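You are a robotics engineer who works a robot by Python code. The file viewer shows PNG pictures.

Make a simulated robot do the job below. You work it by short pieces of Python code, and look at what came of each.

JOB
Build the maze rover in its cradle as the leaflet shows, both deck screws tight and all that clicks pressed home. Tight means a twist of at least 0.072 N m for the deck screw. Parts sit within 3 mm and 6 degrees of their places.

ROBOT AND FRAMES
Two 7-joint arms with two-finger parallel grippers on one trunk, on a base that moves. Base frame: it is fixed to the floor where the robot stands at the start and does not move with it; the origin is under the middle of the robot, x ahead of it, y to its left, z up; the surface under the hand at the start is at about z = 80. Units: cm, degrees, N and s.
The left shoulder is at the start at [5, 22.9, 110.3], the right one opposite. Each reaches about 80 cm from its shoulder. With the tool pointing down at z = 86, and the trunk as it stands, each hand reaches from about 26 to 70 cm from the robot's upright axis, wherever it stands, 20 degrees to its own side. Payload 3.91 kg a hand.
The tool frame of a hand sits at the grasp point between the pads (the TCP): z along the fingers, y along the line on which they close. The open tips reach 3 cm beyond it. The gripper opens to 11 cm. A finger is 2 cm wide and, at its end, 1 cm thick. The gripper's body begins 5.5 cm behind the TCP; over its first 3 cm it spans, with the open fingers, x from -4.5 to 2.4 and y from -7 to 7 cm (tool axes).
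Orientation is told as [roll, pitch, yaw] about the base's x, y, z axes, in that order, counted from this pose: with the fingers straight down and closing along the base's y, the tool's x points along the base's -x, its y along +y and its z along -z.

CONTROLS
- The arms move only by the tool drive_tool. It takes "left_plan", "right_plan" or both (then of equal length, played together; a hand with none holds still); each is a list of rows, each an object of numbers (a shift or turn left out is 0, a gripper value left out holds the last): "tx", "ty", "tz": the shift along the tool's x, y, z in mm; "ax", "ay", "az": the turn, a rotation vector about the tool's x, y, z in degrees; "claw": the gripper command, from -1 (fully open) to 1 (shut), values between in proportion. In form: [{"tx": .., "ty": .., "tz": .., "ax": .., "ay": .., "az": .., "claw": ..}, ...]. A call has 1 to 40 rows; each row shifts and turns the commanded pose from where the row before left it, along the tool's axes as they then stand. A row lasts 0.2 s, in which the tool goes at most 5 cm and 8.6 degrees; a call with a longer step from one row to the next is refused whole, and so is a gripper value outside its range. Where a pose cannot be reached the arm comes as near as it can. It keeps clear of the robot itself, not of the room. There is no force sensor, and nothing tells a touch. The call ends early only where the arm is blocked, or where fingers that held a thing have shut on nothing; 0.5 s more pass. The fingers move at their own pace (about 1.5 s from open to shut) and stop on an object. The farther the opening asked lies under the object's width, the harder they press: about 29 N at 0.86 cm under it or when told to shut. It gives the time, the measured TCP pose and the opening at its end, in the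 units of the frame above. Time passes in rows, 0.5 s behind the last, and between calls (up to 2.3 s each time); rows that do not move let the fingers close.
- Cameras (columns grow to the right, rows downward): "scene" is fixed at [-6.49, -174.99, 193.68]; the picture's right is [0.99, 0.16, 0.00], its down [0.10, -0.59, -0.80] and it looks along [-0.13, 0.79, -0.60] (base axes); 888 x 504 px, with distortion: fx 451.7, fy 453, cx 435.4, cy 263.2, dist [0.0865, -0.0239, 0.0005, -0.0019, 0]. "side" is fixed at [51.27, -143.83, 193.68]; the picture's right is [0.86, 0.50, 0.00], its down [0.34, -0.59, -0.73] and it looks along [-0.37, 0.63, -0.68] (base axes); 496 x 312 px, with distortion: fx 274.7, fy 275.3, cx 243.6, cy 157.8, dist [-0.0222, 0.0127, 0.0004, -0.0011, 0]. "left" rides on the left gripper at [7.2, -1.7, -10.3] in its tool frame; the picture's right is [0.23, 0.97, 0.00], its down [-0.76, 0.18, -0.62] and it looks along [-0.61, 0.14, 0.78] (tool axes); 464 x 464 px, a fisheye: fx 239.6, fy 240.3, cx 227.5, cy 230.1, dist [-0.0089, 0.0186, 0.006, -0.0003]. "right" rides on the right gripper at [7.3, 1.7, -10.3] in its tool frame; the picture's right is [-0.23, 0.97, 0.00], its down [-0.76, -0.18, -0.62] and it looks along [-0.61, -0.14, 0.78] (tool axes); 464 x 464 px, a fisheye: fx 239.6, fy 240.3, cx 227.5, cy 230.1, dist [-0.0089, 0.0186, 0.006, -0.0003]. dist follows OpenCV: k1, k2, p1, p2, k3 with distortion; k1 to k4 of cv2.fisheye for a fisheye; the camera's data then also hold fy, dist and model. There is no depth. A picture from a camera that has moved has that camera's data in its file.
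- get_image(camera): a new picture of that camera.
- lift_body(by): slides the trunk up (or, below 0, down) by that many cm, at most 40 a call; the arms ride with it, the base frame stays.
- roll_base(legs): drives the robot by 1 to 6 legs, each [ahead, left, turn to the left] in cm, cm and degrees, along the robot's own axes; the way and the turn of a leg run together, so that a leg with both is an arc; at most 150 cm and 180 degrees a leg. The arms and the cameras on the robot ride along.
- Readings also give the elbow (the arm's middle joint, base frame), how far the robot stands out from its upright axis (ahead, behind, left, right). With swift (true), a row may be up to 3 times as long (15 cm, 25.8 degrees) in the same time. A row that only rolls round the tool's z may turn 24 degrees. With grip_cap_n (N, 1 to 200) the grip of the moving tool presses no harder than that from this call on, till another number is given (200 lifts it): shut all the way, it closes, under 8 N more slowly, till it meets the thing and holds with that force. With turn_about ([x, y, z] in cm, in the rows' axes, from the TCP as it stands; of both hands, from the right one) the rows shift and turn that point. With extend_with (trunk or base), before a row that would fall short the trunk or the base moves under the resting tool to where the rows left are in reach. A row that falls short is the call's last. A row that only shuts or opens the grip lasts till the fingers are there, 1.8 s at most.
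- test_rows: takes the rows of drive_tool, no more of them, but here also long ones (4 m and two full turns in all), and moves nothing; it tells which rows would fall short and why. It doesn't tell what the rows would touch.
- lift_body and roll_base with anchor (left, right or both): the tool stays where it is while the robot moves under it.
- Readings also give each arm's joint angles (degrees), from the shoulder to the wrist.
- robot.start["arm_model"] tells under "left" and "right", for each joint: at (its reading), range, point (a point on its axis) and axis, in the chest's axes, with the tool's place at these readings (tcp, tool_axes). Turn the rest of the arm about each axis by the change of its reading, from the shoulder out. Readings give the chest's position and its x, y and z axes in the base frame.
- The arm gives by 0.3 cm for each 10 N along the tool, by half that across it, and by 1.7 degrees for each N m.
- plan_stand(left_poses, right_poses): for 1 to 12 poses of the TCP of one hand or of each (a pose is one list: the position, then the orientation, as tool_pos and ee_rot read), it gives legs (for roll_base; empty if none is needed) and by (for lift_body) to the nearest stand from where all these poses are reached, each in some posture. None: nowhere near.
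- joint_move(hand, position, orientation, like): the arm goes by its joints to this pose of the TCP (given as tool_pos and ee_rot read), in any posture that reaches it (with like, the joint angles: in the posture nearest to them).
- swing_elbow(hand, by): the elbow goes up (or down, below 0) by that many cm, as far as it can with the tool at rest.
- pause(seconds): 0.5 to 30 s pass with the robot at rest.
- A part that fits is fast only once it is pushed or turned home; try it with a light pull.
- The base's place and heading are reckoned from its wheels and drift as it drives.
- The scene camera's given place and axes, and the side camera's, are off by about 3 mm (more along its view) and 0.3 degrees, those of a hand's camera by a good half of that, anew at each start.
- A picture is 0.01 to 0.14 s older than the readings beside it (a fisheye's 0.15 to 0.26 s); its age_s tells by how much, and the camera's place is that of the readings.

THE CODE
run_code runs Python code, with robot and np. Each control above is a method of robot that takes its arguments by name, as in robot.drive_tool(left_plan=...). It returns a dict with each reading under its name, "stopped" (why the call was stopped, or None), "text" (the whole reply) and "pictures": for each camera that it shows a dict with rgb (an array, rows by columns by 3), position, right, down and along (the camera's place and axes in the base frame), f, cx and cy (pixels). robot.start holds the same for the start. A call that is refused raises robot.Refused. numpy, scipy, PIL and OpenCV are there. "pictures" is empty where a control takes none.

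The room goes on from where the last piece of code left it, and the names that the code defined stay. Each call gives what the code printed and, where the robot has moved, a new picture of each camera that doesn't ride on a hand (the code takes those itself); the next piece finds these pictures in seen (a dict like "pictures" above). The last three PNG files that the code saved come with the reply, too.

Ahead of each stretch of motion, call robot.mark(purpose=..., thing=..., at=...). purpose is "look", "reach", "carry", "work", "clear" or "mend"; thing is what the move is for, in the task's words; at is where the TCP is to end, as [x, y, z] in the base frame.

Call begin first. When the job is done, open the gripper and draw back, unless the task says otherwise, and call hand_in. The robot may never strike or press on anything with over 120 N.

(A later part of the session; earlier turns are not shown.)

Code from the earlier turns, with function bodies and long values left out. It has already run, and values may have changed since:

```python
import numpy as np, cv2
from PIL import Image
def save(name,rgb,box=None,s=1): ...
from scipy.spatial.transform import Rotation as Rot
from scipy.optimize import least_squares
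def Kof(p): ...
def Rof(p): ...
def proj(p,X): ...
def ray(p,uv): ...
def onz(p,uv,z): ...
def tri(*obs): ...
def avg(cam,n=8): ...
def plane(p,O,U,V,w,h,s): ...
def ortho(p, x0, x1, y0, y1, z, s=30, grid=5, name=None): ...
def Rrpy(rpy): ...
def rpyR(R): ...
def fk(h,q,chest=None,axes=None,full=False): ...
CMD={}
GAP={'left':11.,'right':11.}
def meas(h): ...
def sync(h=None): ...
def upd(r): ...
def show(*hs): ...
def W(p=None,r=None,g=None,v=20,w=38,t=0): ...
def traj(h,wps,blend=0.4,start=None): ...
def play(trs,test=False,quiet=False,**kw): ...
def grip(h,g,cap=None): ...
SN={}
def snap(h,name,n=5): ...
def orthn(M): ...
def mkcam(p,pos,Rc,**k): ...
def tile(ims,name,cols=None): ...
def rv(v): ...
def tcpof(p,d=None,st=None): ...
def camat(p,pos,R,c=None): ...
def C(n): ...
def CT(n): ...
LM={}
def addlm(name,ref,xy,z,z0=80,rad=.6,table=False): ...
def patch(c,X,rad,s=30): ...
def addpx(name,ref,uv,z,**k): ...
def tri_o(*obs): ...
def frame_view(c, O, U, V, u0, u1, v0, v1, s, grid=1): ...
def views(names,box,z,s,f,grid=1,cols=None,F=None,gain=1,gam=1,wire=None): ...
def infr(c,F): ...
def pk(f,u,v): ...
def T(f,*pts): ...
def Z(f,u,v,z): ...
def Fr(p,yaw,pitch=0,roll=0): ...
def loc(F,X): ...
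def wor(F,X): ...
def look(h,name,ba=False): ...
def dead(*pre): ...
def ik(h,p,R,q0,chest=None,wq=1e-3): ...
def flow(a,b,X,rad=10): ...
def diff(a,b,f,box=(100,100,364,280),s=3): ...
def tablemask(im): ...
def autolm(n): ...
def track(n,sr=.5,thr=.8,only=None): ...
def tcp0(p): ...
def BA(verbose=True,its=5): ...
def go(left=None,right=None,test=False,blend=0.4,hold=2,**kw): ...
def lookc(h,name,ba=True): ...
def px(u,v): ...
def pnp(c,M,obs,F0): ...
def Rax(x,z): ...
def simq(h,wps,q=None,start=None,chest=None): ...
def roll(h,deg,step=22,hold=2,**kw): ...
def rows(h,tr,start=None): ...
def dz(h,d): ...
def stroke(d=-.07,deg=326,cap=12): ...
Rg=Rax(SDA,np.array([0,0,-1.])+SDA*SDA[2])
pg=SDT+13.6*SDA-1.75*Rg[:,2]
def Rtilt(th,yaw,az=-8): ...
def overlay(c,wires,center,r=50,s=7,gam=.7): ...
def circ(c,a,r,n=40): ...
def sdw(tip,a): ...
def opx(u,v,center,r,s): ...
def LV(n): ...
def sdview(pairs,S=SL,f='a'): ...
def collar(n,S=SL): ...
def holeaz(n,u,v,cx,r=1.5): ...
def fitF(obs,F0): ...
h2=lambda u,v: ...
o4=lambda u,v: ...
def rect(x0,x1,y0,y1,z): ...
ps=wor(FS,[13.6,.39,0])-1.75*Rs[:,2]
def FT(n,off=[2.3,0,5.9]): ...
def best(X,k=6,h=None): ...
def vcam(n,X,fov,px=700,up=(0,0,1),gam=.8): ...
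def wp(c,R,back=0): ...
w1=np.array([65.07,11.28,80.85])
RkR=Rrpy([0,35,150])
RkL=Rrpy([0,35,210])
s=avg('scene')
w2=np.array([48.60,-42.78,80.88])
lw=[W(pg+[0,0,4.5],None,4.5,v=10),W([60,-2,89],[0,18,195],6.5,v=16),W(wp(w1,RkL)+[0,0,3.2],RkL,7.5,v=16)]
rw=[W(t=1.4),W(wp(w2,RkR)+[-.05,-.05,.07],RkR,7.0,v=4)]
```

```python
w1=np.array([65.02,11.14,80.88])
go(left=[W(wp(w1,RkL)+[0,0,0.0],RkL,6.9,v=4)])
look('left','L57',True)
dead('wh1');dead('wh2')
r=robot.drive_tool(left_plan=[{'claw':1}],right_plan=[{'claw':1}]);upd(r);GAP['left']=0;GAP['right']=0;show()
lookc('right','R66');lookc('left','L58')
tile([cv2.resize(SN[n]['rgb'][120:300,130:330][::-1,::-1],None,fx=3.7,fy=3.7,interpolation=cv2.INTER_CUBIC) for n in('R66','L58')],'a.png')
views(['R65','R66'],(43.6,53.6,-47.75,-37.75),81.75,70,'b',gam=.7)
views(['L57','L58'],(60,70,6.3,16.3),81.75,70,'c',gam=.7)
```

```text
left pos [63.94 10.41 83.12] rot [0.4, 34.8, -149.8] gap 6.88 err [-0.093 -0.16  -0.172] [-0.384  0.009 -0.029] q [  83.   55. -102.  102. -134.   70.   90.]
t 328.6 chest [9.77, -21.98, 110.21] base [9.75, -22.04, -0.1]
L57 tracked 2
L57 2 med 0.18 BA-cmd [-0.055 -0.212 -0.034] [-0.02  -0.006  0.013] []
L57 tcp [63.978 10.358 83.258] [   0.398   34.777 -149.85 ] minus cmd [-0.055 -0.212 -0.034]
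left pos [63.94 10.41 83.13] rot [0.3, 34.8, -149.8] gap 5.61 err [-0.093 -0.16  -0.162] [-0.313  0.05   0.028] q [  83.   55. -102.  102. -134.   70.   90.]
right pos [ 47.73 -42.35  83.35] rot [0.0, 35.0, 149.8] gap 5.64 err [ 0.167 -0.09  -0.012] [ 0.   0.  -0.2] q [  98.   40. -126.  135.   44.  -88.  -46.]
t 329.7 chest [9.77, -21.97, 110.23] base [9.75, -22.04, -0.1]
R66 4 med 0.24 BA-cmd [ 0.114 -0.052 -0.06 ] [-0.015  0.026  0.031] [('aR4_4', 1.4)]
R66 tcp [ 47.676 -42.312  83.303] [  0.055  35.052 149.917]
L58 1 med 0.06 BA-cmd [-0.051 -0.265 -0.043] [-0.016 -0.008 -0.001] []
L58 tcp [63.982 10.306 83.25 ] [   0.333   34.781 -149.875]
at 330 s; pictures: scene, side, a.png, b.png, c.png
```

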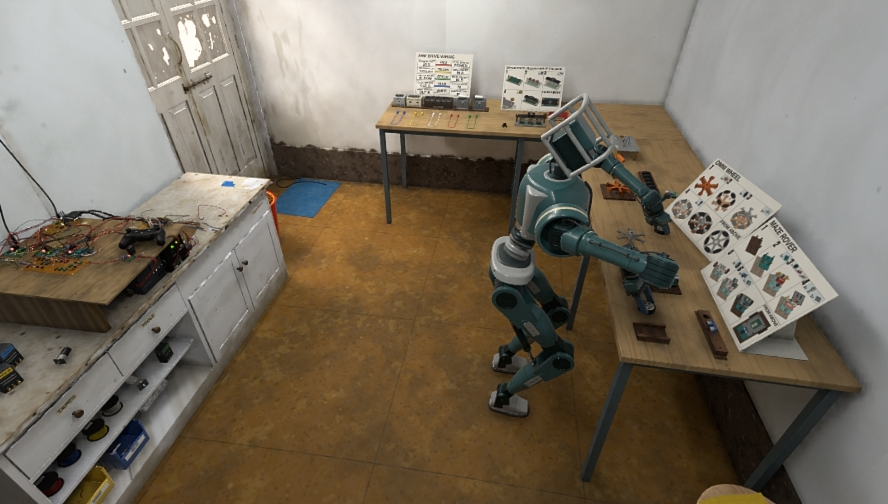

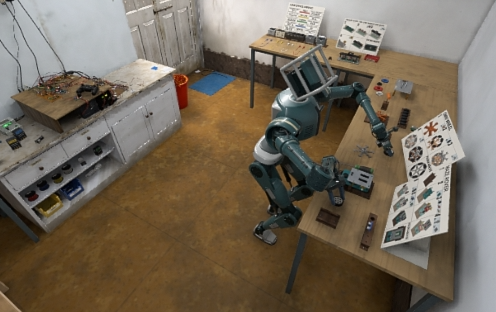

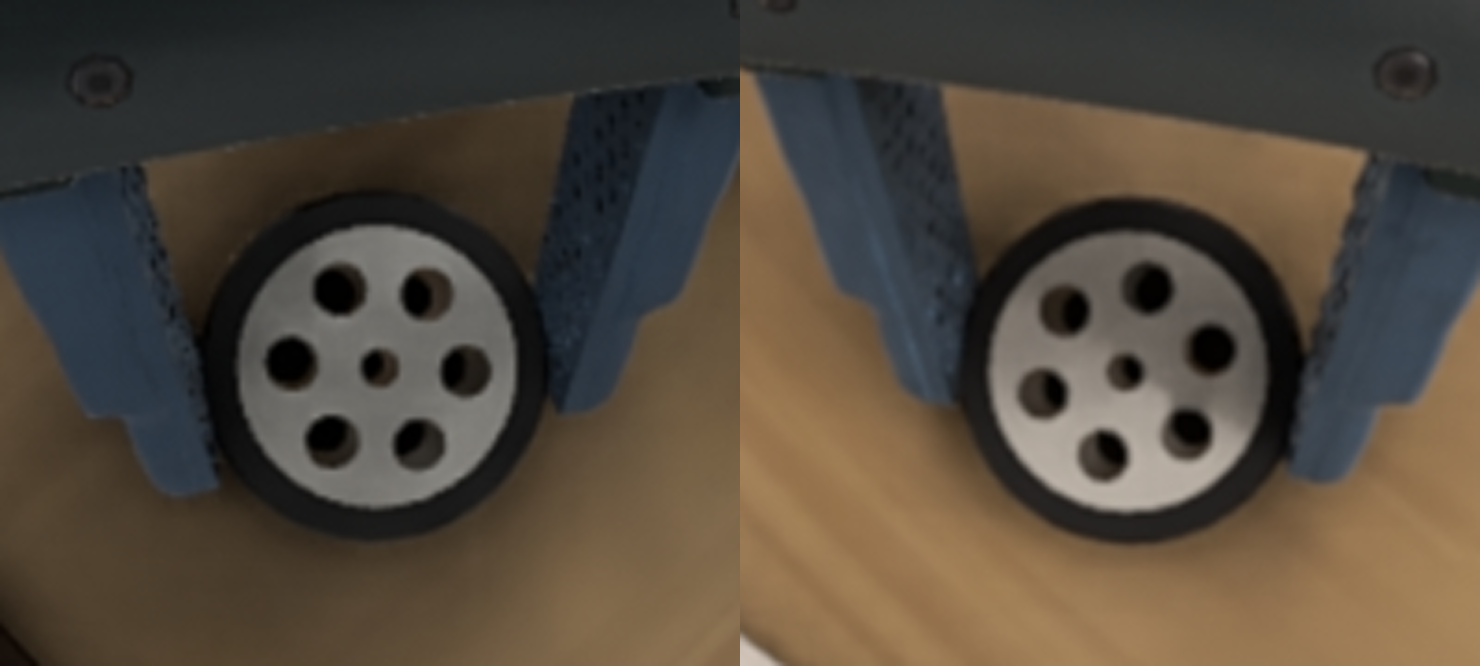

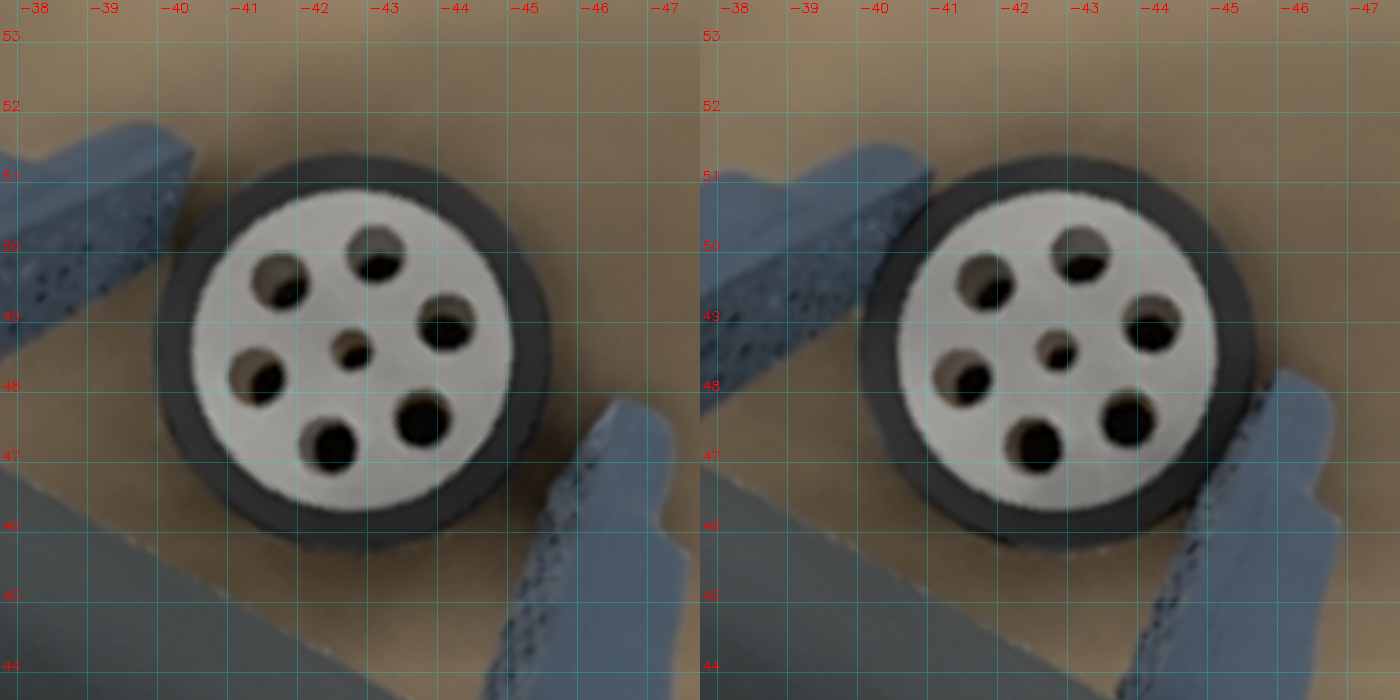

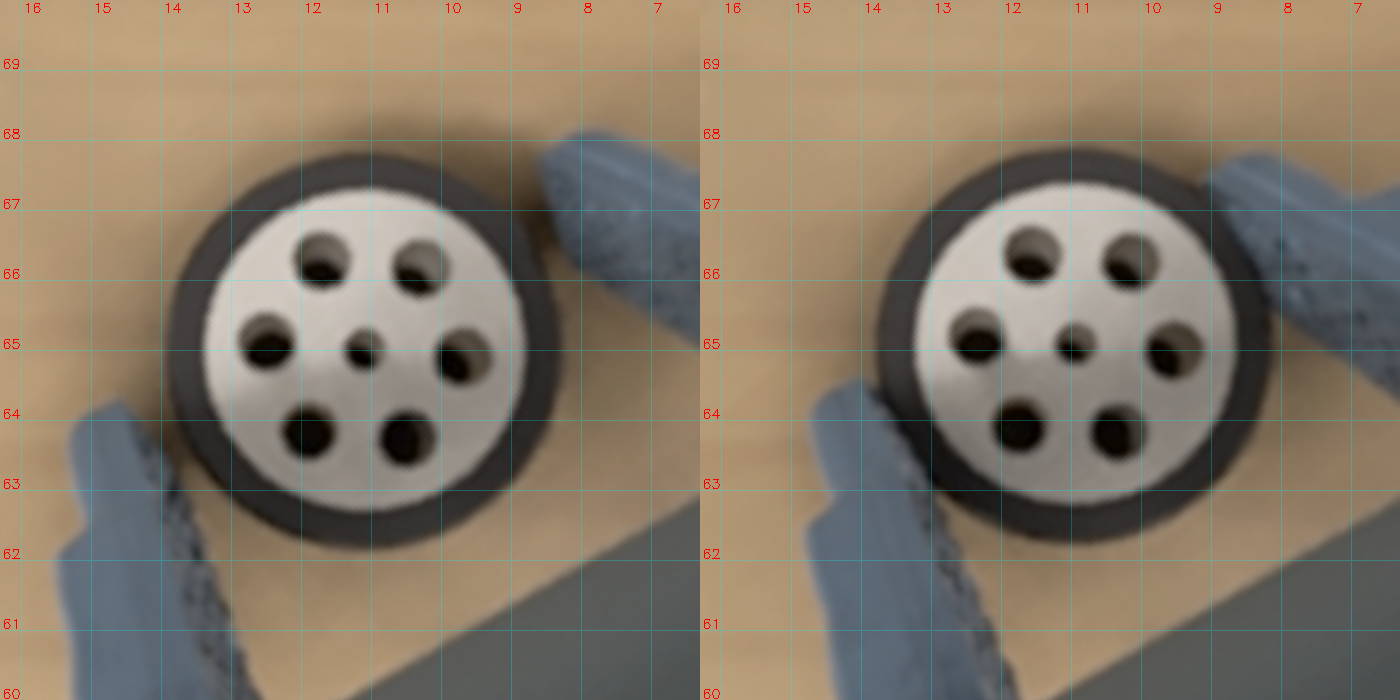

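```python
from scipy.ndimage import map_coordinates
def cfit(c,F,r0,dr=.25,sign=-1,angs=None,its=3):
    # fit circle in plane z=0 of frame F; returns centre (local), radius
    g=c['rgb'].astype(float).mean(2);cen=np.zeros(2);r=r0
    a=np.radians(np.arange(0,360,5) if angs is None else angs)
    for _ in range(its):
        rr=np.linspace(r-dr,r+dr,41);P=cen+rr[None,:,None]*np.stack([np.cos(a),np.sin(a)],1)[:,None,:]
        uv=proj(c,wor(F,np.c_[P.reshape(-1,2),np.zeros(P.size//2)]));I=map_coordinates(g,[uv[:,1],uv[:,0]],order=3).reshape(len(a),-1)
        D=np.clip(sign*np.gradient(I,axis=1),0,None)**3;e=(D*rr).sum(1)/(D.sum(1)+1e-9)
        E=cen+e[:,None]*np.c_[np.cos(a),np.sin(a)]
        s=least_squares(lambda x:np.linalg.norm(E-x[:2],axis=1)-x[2],np.r_[cen,r],loss='soft_l1',f_scale=.02);cen,r=s.x[:2],s.x[2]
    return cen,r,np.std(s.fun)
WH={}
for h,n,c0 in(('right','R66',[48.6,-42.85]),('left','L58',[65.1,10.95])):
    F=Fr(c0+[81.75],0);cen,r,sd=cfit(C(n),F,2.28);X=wor(F,np.r_[cen,0]);p,R=tcpof(n)
    WH[h]=(R.T@(X-p),R.T@np.array([0,0,-1.]));print(h,X,r,sd,WH[h])
print(cfit(C('R13'),Fr([48.55,-42.7,81.75],0),2.28),cfit(C('R64'),Fr([48.55,-42.7,81.75],0),2.28),cfit(C('R19'),Fr([48.55,-42.7,81.75],0),2.28),C('R13')['position'],C('R19')['position'])
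def wq(h,X,R): return np.array(X,float)-R@WH[h][0]   # TCP for outer face centre at X
def align(R,a,b):
    v=R@a;ax=np.cross(v,b);return rv(np.degrees(np.arcsin(np.linalg.norm(ax)))*ax/np.linalg.norm(ax))@R
RpR=align(Rrpy([0,-55,90]),WH['right'][1],[0,1,0]);RpL=align(Rrpy([0,-55,270]),WH['left'][1],[0,-1,0]);print(rpyR(RpR),rpyR(RpL))
def slerp(A,B,s): return A@Rot.from_rotvec(Rot.from_matrix(A.T@B).as_rotvec()*s).as_matrix()
rw=[W(CMD['right'][0]+[0,0,3.5],v=8),W(wq('right',[52,-40.5,89],slerp(RkR,RpR,.45)),slerp(RkR,RpR,.45)),W(wq('right',[57.5,-36.2,90.1],RpR),RpR)]
lw=[W(CMD['left'][0]+[0,0,3.5],v=8),W(wq('left',[62,0,90.5],slerp(RkL,RpL,.45)),slerp(RkL,RpL,.45)),W(wq('left',[57.5,-16.2,90.1],RpL),RpL)]
BP=np.array([[x,y,z] for x in(-4.5,2.4) for y in(-7,0,7) for z in(-5.5,-11)]+[[9.5,y,-10.3] for y in (-3,3)]+[[x,y,3] for x in(-1,1) for y in(-3.9,3.9)])
for h,w in(('right',rw),('left',lw)):
    for p,R,g in traj(h,w)[::2]:
        P=p+BP@R.T;lo=P[P[:,2].argmin()];d=np.linalg.norm(np.maximum(0,np.maximum([45,-33.4,80]-P,P-[61,-19,87.4])),axis=1).min();print(h,np.round(p,1),'lowest',np.round(lo,1),'to rover',round(d,1))
go(left=lw,right=rw,test=True)
```

```text
right [ 48.582 -42.851  81.75 ] 2.266213812216862 0.007958548436301392 (array([-0.029,  0.012,  1.876]), array([-0.574, -0.001,  0.819]))
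left [65.088 10.936 81.75 ] 2.2780401596891475 0.005676052993361168 (array([ 0.19 , -0.002,  1.958]), array([-0.57 , -0.005,  0.821]))
(array([-0.031, -0.031]), np.float64(2.274064448147135), np.float64(0.006840796258407448)) (array([ 0.036, -0.074]), np.float64(2.276185210119296), np.float64(0.009431335107472672)) (array([0.08 , 0.002]), np.float64(2.284481754870043), np.float64(0.009455779912374028)) [ 55.825 -47.545  94.217] [ 41.142 -53.502  95.56 ]
[  0.    -54.948  90.045] [ -0.001 -55.218 -89.726]
right [ 47.6 -42.3  83.8] lowest [ 50.3 -39.3  80.8] to rover 0.0
right [ 47.7 -42.2  86.4] lowest [ 46.4 -46.   83.3] to rover 1.1
right [ 48.8 -41.9  88. ] lowest [ 46.9 -44.9  84.5] to rover 4.5
right [ 50.2 -41.4  89.3] lowest [ 47.5 -43.4  85.5] to rover 4.6
right [ 51.5 -41.   90.5] lowest [ 49.4 -43.5  86.7] to rover 4.2
right [ 53.  -40.2  90.9] lowest [ 50.2 -41.7  87. ] to rover 3.8
right [ 54.5 -39.4  91. ] lowest [ 51.2 -39.7  87.2] to rover 3.4
right [ 56.  -38.6  91.1] lowest [ 52.3 -37.8  87.8] to rover 3.2
right [ 57.3 -37.9  91.1] lowest [ 53.4 -36.1  88.5] to rover 2.9
left [64.  10.6 83.7] lowest [62.9 14.4 80.7] to rover 18.7
left [64.  10.3 86.4] lowest [62.7 14.  83.3] to rover 19.2
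left [63.3  7.5 88.4] lowest [61.4 10.6 84.9] to rover 18.1
left [62.6  4.2 90.2] lowest [59.9  6.3 86.5] to rover 17.4
left [61.8  0.9 91.9] lowest [59.7  3.5 88.1] to rover 17.1
left [60.8 -2.8 92.2] lowest [58.  -1.3 88.3] to rover 13.4
left [59.7 -6.7 91.9] lowest [56.4 -6.4 88.2] to rover 9.6
left [ 58.6 -10.7  91.7] lowest [ 54.9 -11.5  88.4] to rover 6.1
left [ 57.6 -14.2  91.4] lowest [ 53.8 -15.9  88.8] to rover 3.4
20 rows: every row is in reach
at 330 s; pictures: scene, side
```

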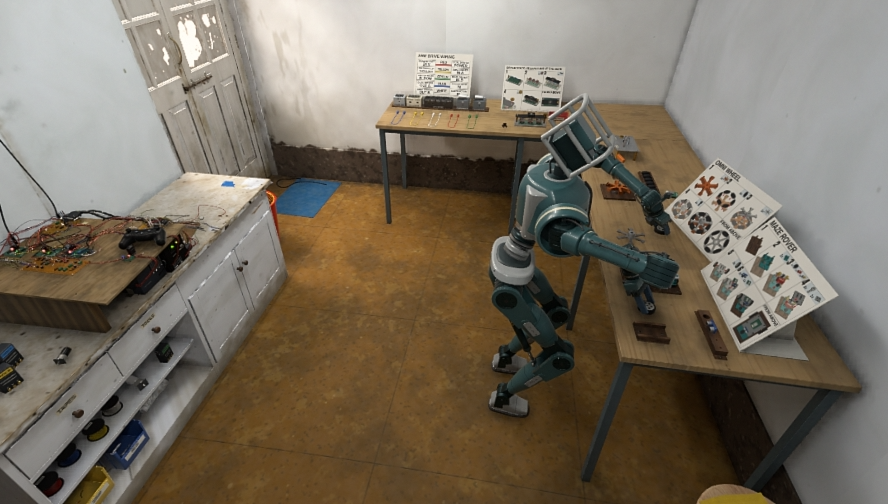

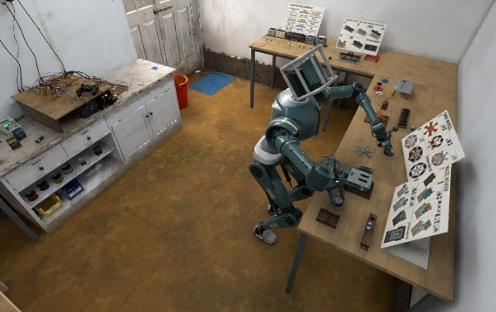

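```python
for h,n,c0 in(('right','R66',[48.6,-42.85]),('left','L58',[65.1,10.95])):
    F=Fr(c0+[81.85],0);cen,r,sd=cfit(C(n),F,2.26);X=wor(F,np.r_[cen,0]);p,R=tcpof(n)
    WH[h]=(R.T@(X-p),R.T@np.array([0,0,-1.]));print(h,X,r,sd,WH[h])
rw=[W(CMD['right'][0]+[0,0,3.5],v=8),W(wq('right',[52,-40.8,89],slerp(RkR,RpR,.45)),slerp(RkR,RpR,.45)),W(wq('right',[57.5,-36.2,90.1],RpR),RpR)]
lw=[W(CMD['left'][0]+[0,0,3.5],v=8),W(wq('left',[62,0,90.5],slerp(RkL,RpL,.45)),slerp(RkL,RpL,.45)),W(wq('left',[57.5,-16.2,90.1],RpL),RpL)]
robot.mark(purpose='carry',thing='wheels to the motor shafts',at=[float(v) for v in wq('right',[57.5,-35.4,85.07],RpR)])
go(left=lw,right=rw,hold=3)
look('right','R67',True);look('left','L59',True)
tile([cv2.resize(SN[n]['rgb'][0:300,60:400][::-1,::-1],None,fx=2.2,fy=2.2,interpolation=cv2.INTER_CUBIC) for n in('R67','L59')]+[vcam('R67',[57.5,-33.3,85.07],6,740),vcam('L59',[57.5,-19.1,85.07],6,740)],'a.png',2)
diff('R66','R67','b',(130,120,330,300),3);diff('L58','L59','c',(130,120,330,300),3)
```

```text
right [ 48.569 -42.858  81.85 ] 2.250096802018464 0.007900758707690208 (array([0.023, 0.024, 1.79 ]), array([-0.574, -0.001,  0.819]))
left [65.075 10.943 81.85 ] 2.262012775042091 0.0056358039172684305 (array([ 0.241, -0.013,  1.872]), array([-0.57 , -0.005,  0.821]))
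left pos [ 57.49 -14.91  91.26] rot [0.1, -55.1, -89.9] gap 5.61 err [-0.017 -0.11  -0.106] [ 0.118 -0.057 -0.091] q [ 70.  46. -77.  97. -61.  51. 123.]
right pos [ 57.82 -37.61  91.05] rot [-0.2, -55.1, 90.1] gap 5.64 err [ 0.295  0.042 -0.097] [ 0.152 -0.114 -0.109] q [ 81.  57. -93.  94. 138. -53. -75.]
t 334.0 chest [9.78, -21.97, 110.27] base [9.75, -22.04, -0.1]
R67 tracked 3
R67 3 med 0.20 BA-cmd [ 0.077  0.009 -0.08 ] [ 0.006 -0.031 -0.036] []
R67 tcp [ 57.602 -37.643  91.067] [ -0.332 -55.083  90.231] minus cmd [ 0.077  0.009 -0.08 ]
L59 tracked 1
L59 1 med 0.61 BA-cmd [-0.04  -0.051 -0.034] [ 0.014  0.005 -0.021] []
L59 tcp [ 57.466 -14.851  91.332] [  0.129 -55.122 -89.909] minus cmd [-0.04  -0.051 -0.034]
at 334 s; pictures: scene, side, a.png, b.png, c.png
```

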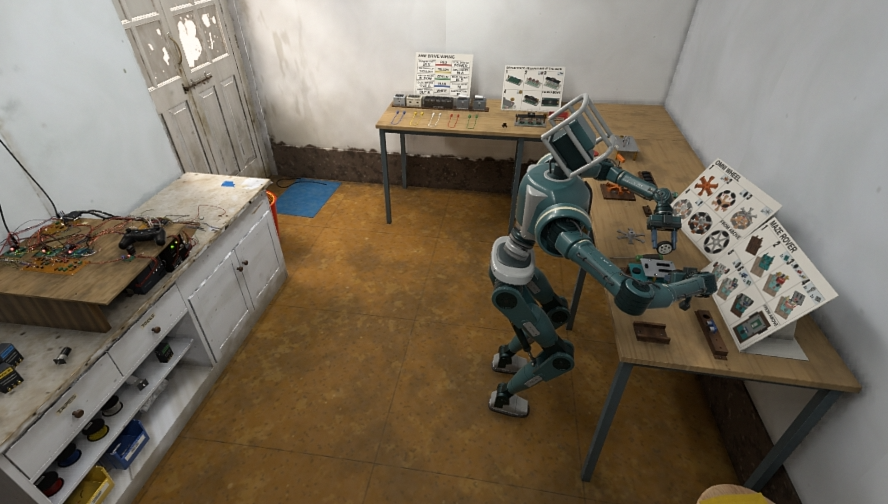

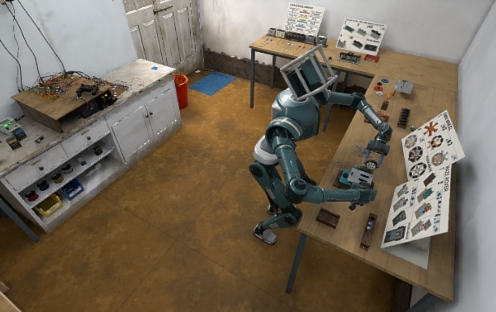

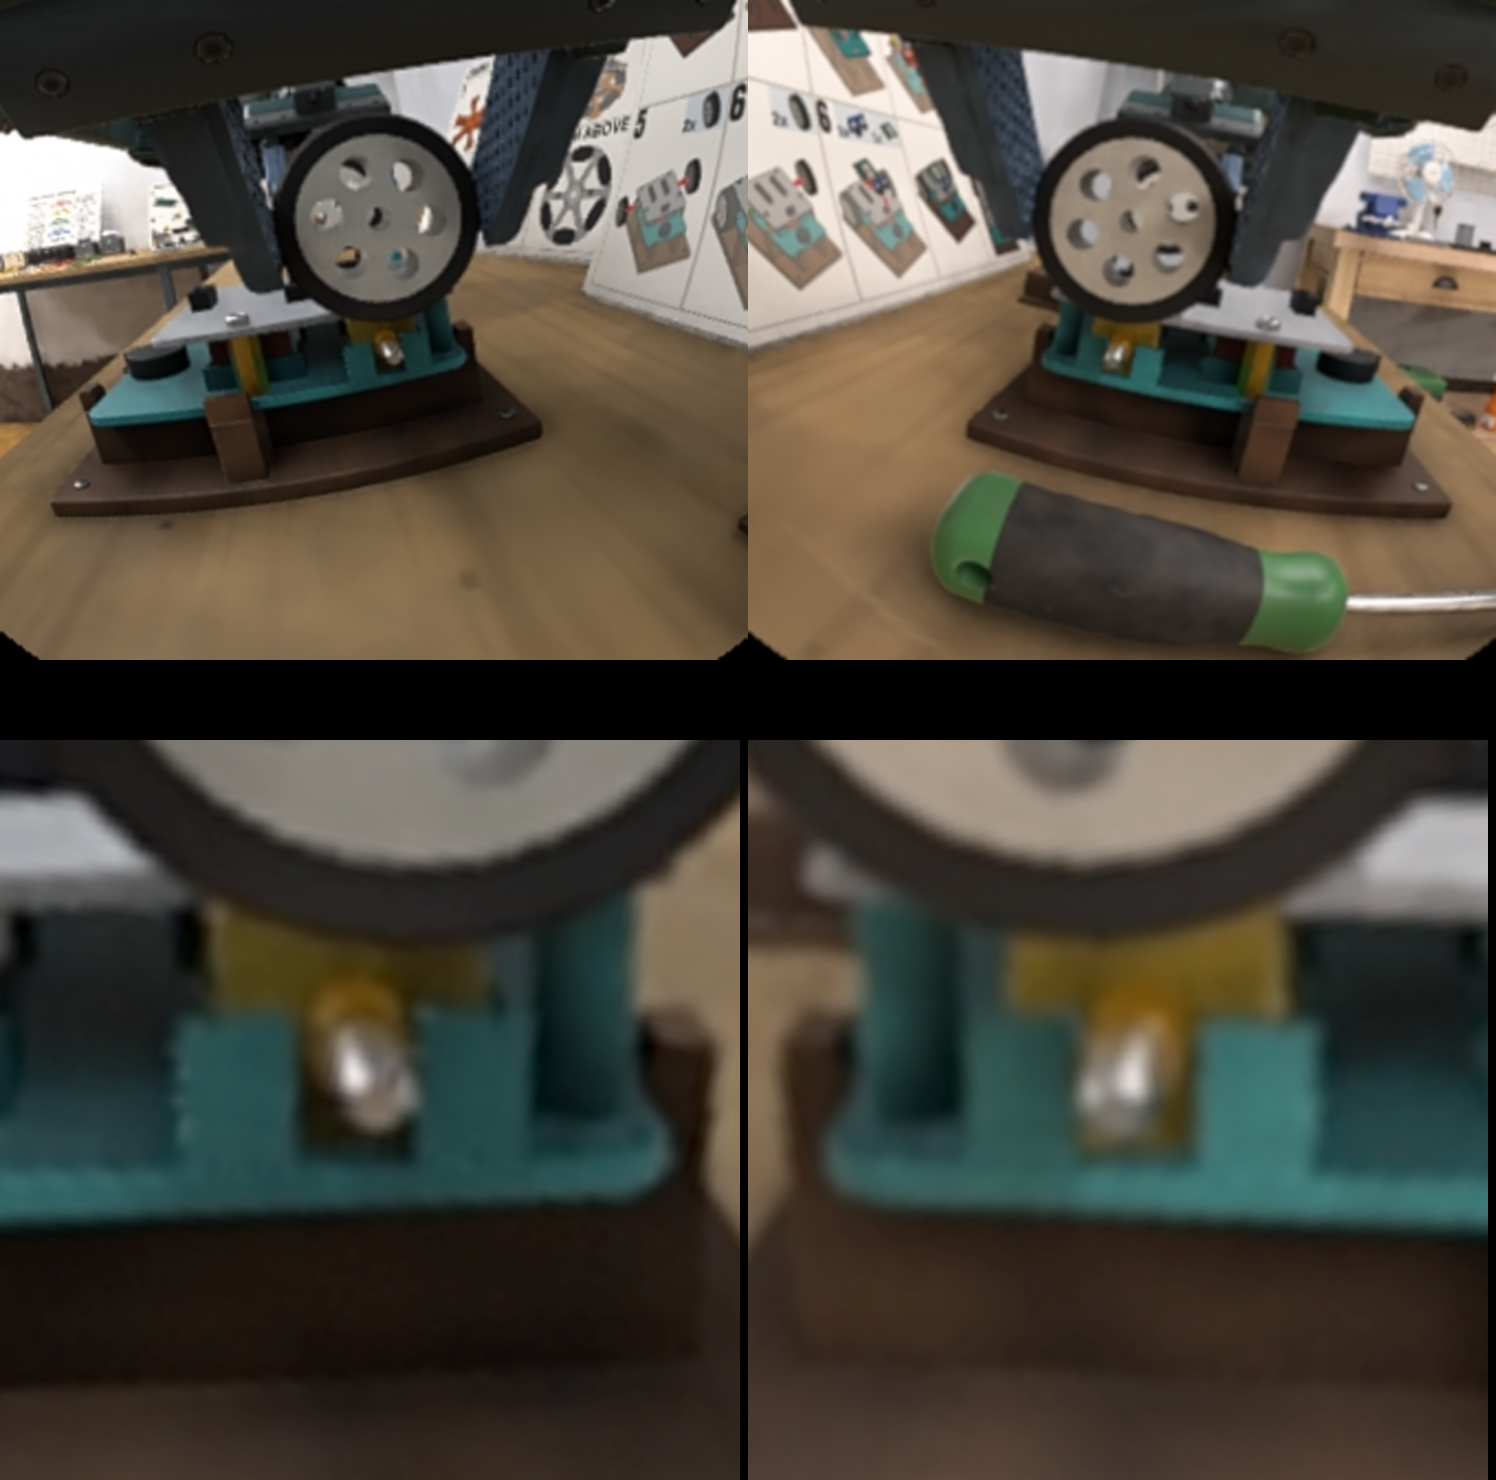

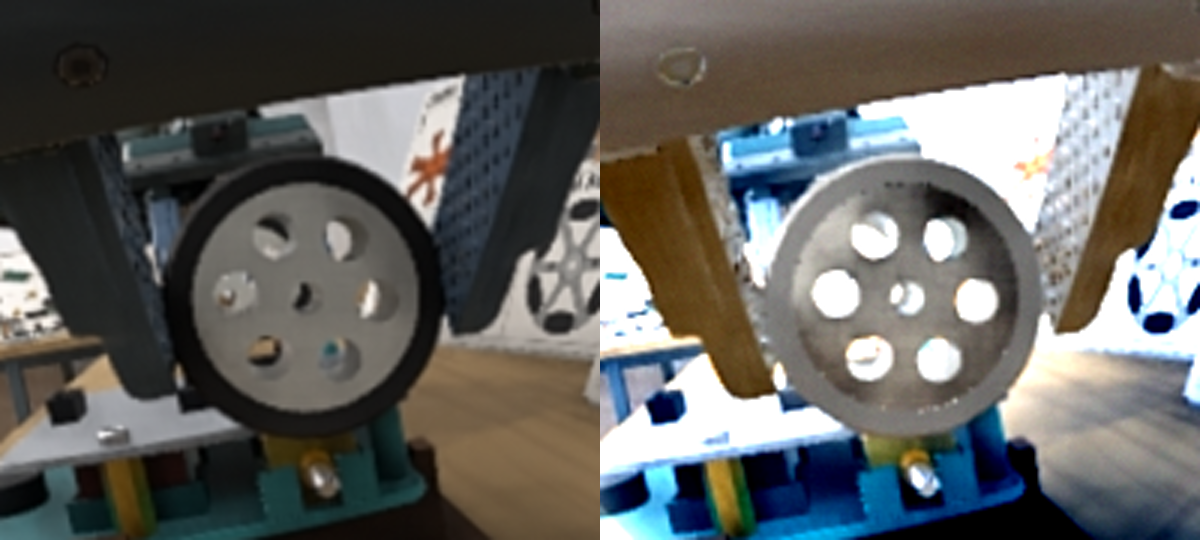

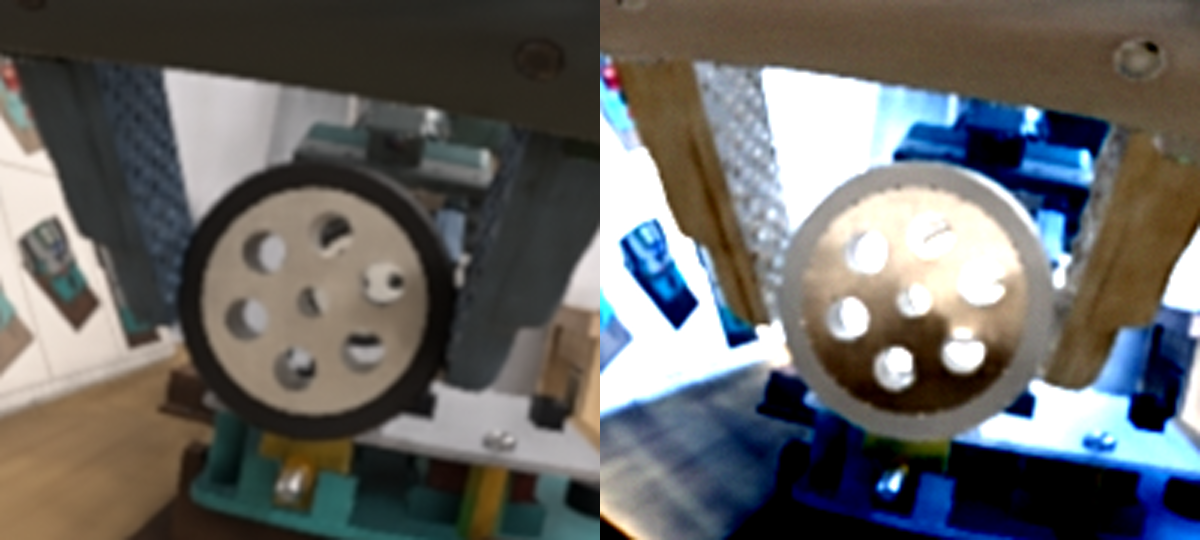

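```python
FY=(np.zeros(3),np.array([[0,1,0],[0,0,1],[1,0,0.]]))  # local x=world z, y=world x, z=world y
views(['R67'],(83,87,55.5,59.5),-33.32,160,'a',F=FY,gam=.7,grid=.5)
views(['L59'],(83,87,55.5,59.5),-19.12,160,'b',F=FY,gam=.7,grid=.5)
A=np.array(Image.open('a.png'));B=np.array(Image.open('b.png'));tile([A,B],'a.png')
views(['L55','L54','R63'],(56,59,-21.5,-18.5),85.1,160,'b',gam=.7,grid=.5);A=np.array(Image.open('b.png'))
views(['R63','R62','R64'],(56,59,-34,-31),85.1,160,'c',gam=.7,grid=.5);B=np.array(Image.open('c.png'));tile([A,B],'c.png',1)
for n in('R67','L59'):
    print(n,[(k,np.round(l['X'],2)) for k,l in LM.items() if n in l['obs']])
print([(k,np.round(l['X'],2)) for k,l in LM.items() if 40<l['X'][0]<66 and -40<l['X'][1]<-10])
```

```text
R67 [('t0', array([ 48.25, -33.55,  80.06])), ('cs1', array([ 44.27, -31.53,  80.96])), ('aR12_0', array([ 57.79, -39.12,  80.04]))]
L59 [('cs0', array([ 44.25, -20.78,  80.9 ]))]
[('t0', array([ 48.25, -33.55,  80.06])), ('t3', array([ 41.95, -27.34,  80.04])), ('cs0', array([ 44.25, -20.78,  80.9 ])), ('cs1', array([ 44.27, -31.53,  80.96])), ('cs2', array([ 61.6 , -31.63,  81.01])), ('cs3', array([ 61.52, -21.01,  80.81])), ('aL8_2', array([ 61.31, -10.33,  80.06])), ('aR11_4', array([ 43.24, -39.82,  80.03])), ('aR12_0', array([ 57.79, -39.12,  80.04])), ('aR6_0', array([ 43.1 , -19.83,  80.13])), ('aR6_2', array([ 43.39, -23.07,  80.05])), ('dhL', array([ 52.38, -21.67,  86.65])), ('dhR', array([ 52.3 , -30.87,  86.66]))]
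at 334 s; pictures: a.png, b.png, c.png
```

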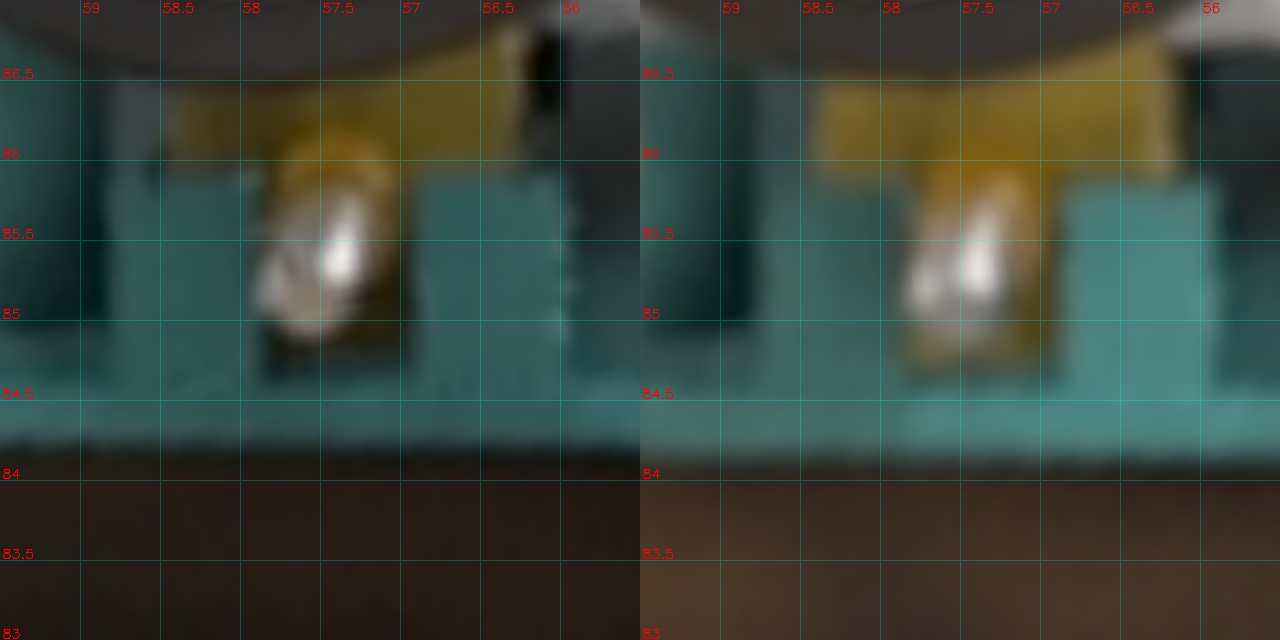

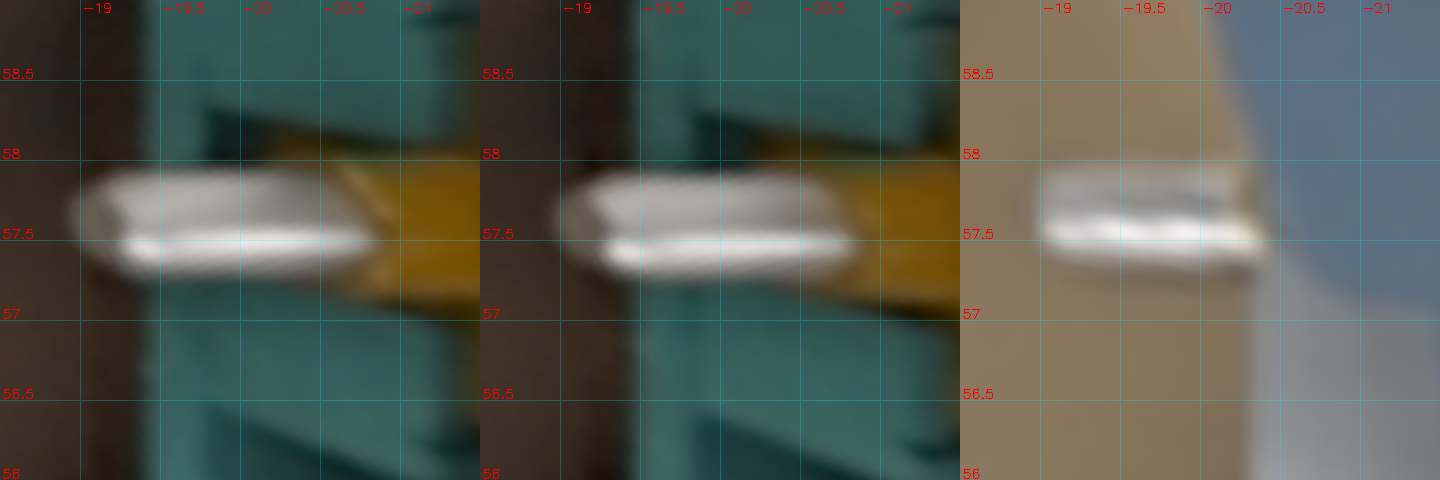

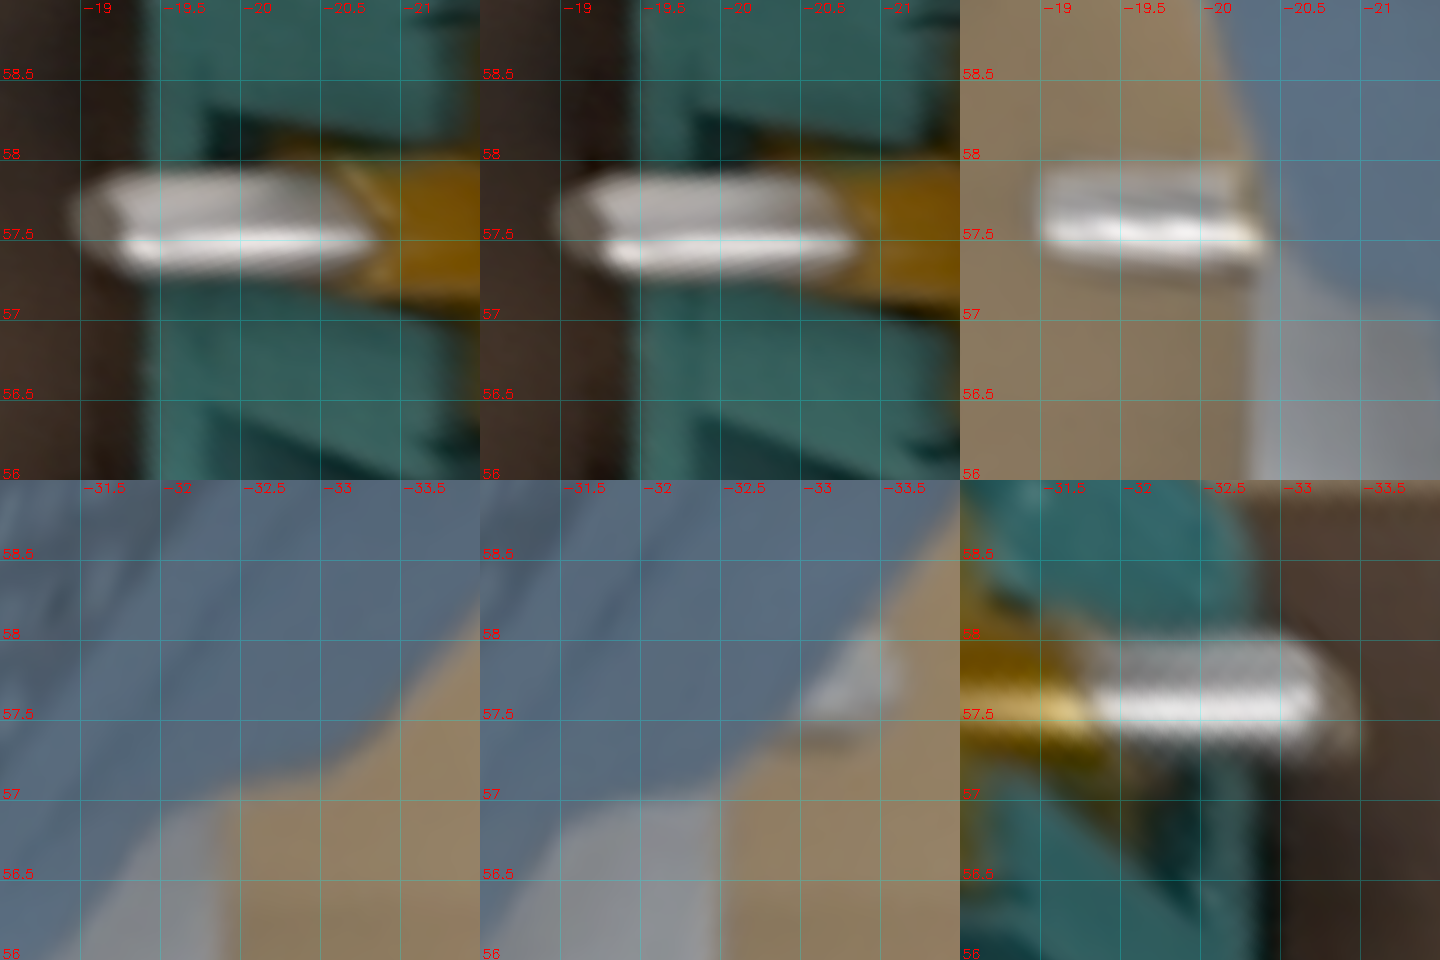

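```python
SH={'right':np.array([57.58,-33.35,85.12]),'left':np.array([57.51,-19.1,85.09])}
OF={'right':np.array([.077,0,-.06]),'left':np.array([-.04,-.05,-.02])}
SG={'right':1,'left':-1};RP={'right':RpR,'left':RpL}
def wt(h,d,dx=0,dz_=0): # d = depth of insertion
    return wq(h,SH[h]+[dx,SG[h]*(d-1.8),dz_],RP[h])-OF[h]
go(left=[W(wt('left',-.8),v=6),W(wt('left',-.3),v=2)],right=[W(wt('right',-.8),v=6),W(wt('right',-.3),v=2)],hold=3)
look('right','R68',True);look('left','L60',True)
def wcen(n):
    h=SN[n]['h'];p,R=tcpof(n);return p+R@(WH[h][0]+1.8*WH[h][1])
print(wcen('R68')-SH['right'],wcen('L60')-SH['left'])
tile([cv2.resize(SN[n]['rgb'][0:300,60:400][::-1,::-1],None,fx=2.2,fy=2.2,interpolation=cv2.INTER_CUBIC) for n in('R68','L60')]+[vcam('R68',wcen('R68'),6,740),vcam('L60',wcen('L60'),6,740)],'a.png',2)
```

```text
left pos [ 57.44 -15.66  86.44] rot [0.1, -55.1, -89.9] gap 5.61 err [-0.117 -0.11   0.064] [ 0.118 -0.057 -0.091] q [ 65.  44. -78.  94. -62.  48. 119.]
right pos [ 57.59 -36.97  85.98] rot [-0.3, -55.0, 90.1] gap 5.64 err [ 0.062 -0.068 -0.247] [ 0.052 -0.172 -0.19 ] q [ 76.  54. -95.  92. 138. -49. -81.]
t 336.3 chest [9.78, -21.97, 110.23] base [9.75, -22.04, -0.1]
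R68 tracked 3
R68 3 med 0.09 BA-cmd [ 0.003 -0.035 -0.085] [ 0.005  0.002 -0.023] []
R68 tcp [ 57.531 -36.937  86.141] [ -0.318 -54.977  90.2  ] minus cmd [ 0.003 -0.035 -0.085]
L60 tracked 3
L60 3 med 0.51 BA-cmd [-0.068 -0.138 -0.013] [-0.036  0.016  0.019] [('aL8_2', 1.6)]
L60 tcp [ 57.489 -15.688  86.363] [  0.084 -55.177 -89.892] minus cmd [-0.068 -0.138 -0.013]
[-0.064 -0.339 -0.029] [-0.032  0.213  0.005]
at 336 s; pictures: scene, side, a.png
```

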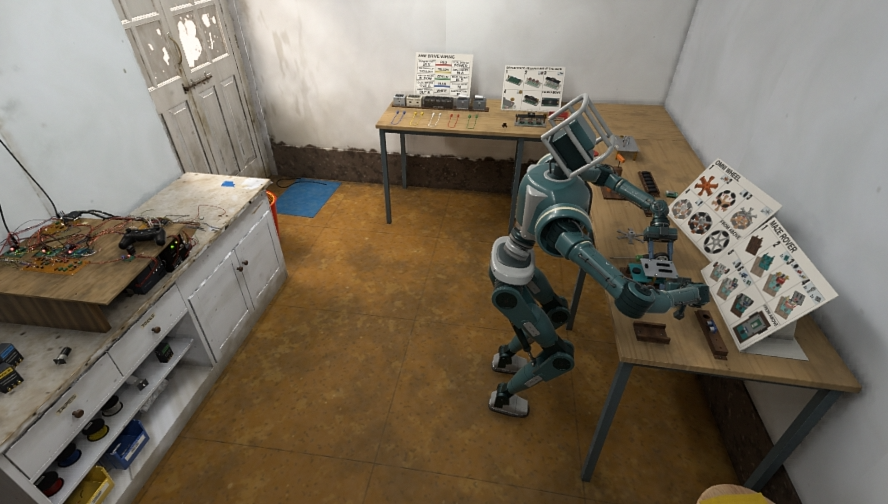

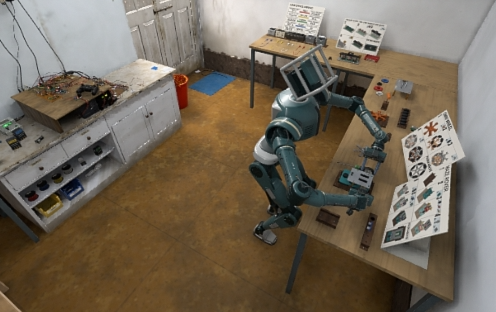

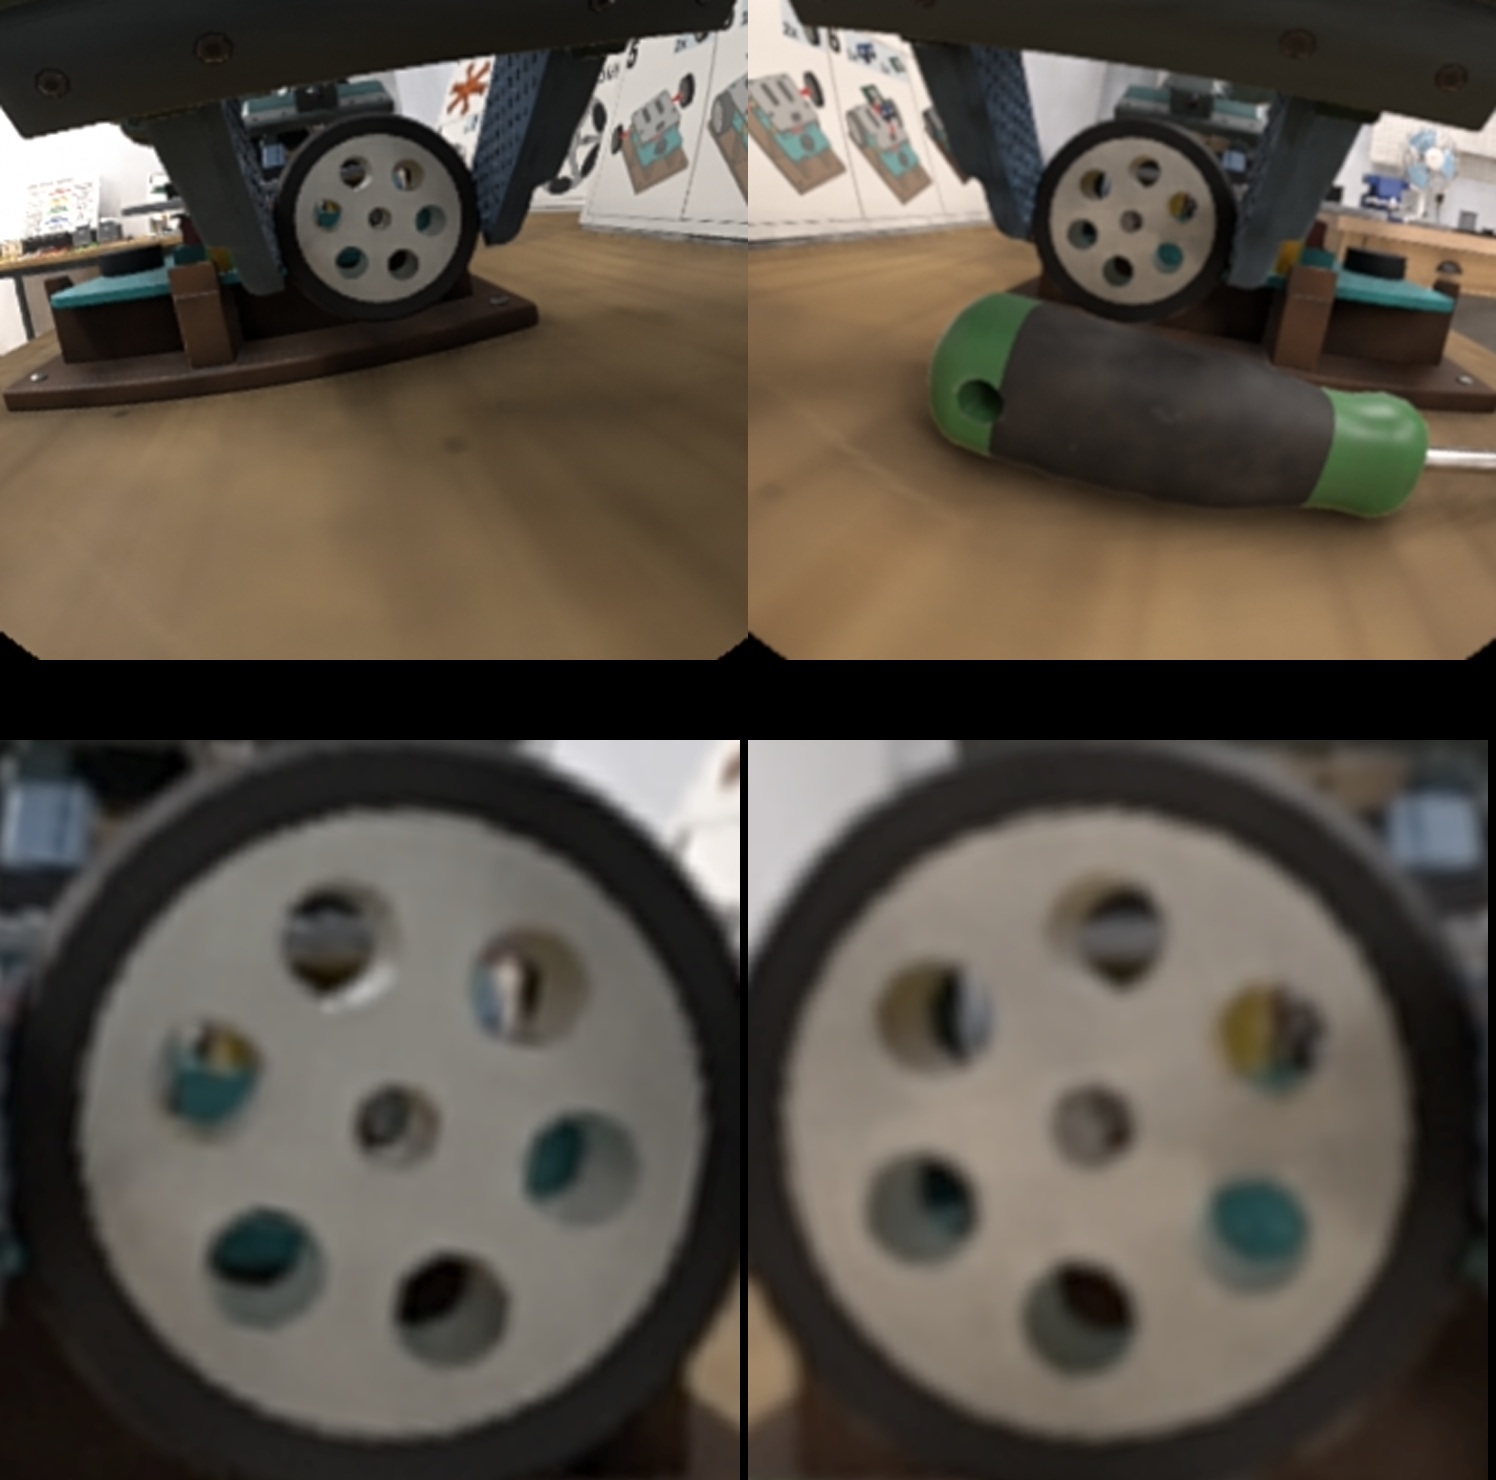

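```python
views(['R67','R68'],(79.5,88,44,63),-31.6,75,'a',F=FY,gam=.6,grid=1,cols=1)
views(['L59','L60'],(79.5,88,44,63),-20.84,75,'b',F=FY,gam=.6,grid=1,cols=1)
```

```text
at 336 s; pictures: a.png, b.png
```

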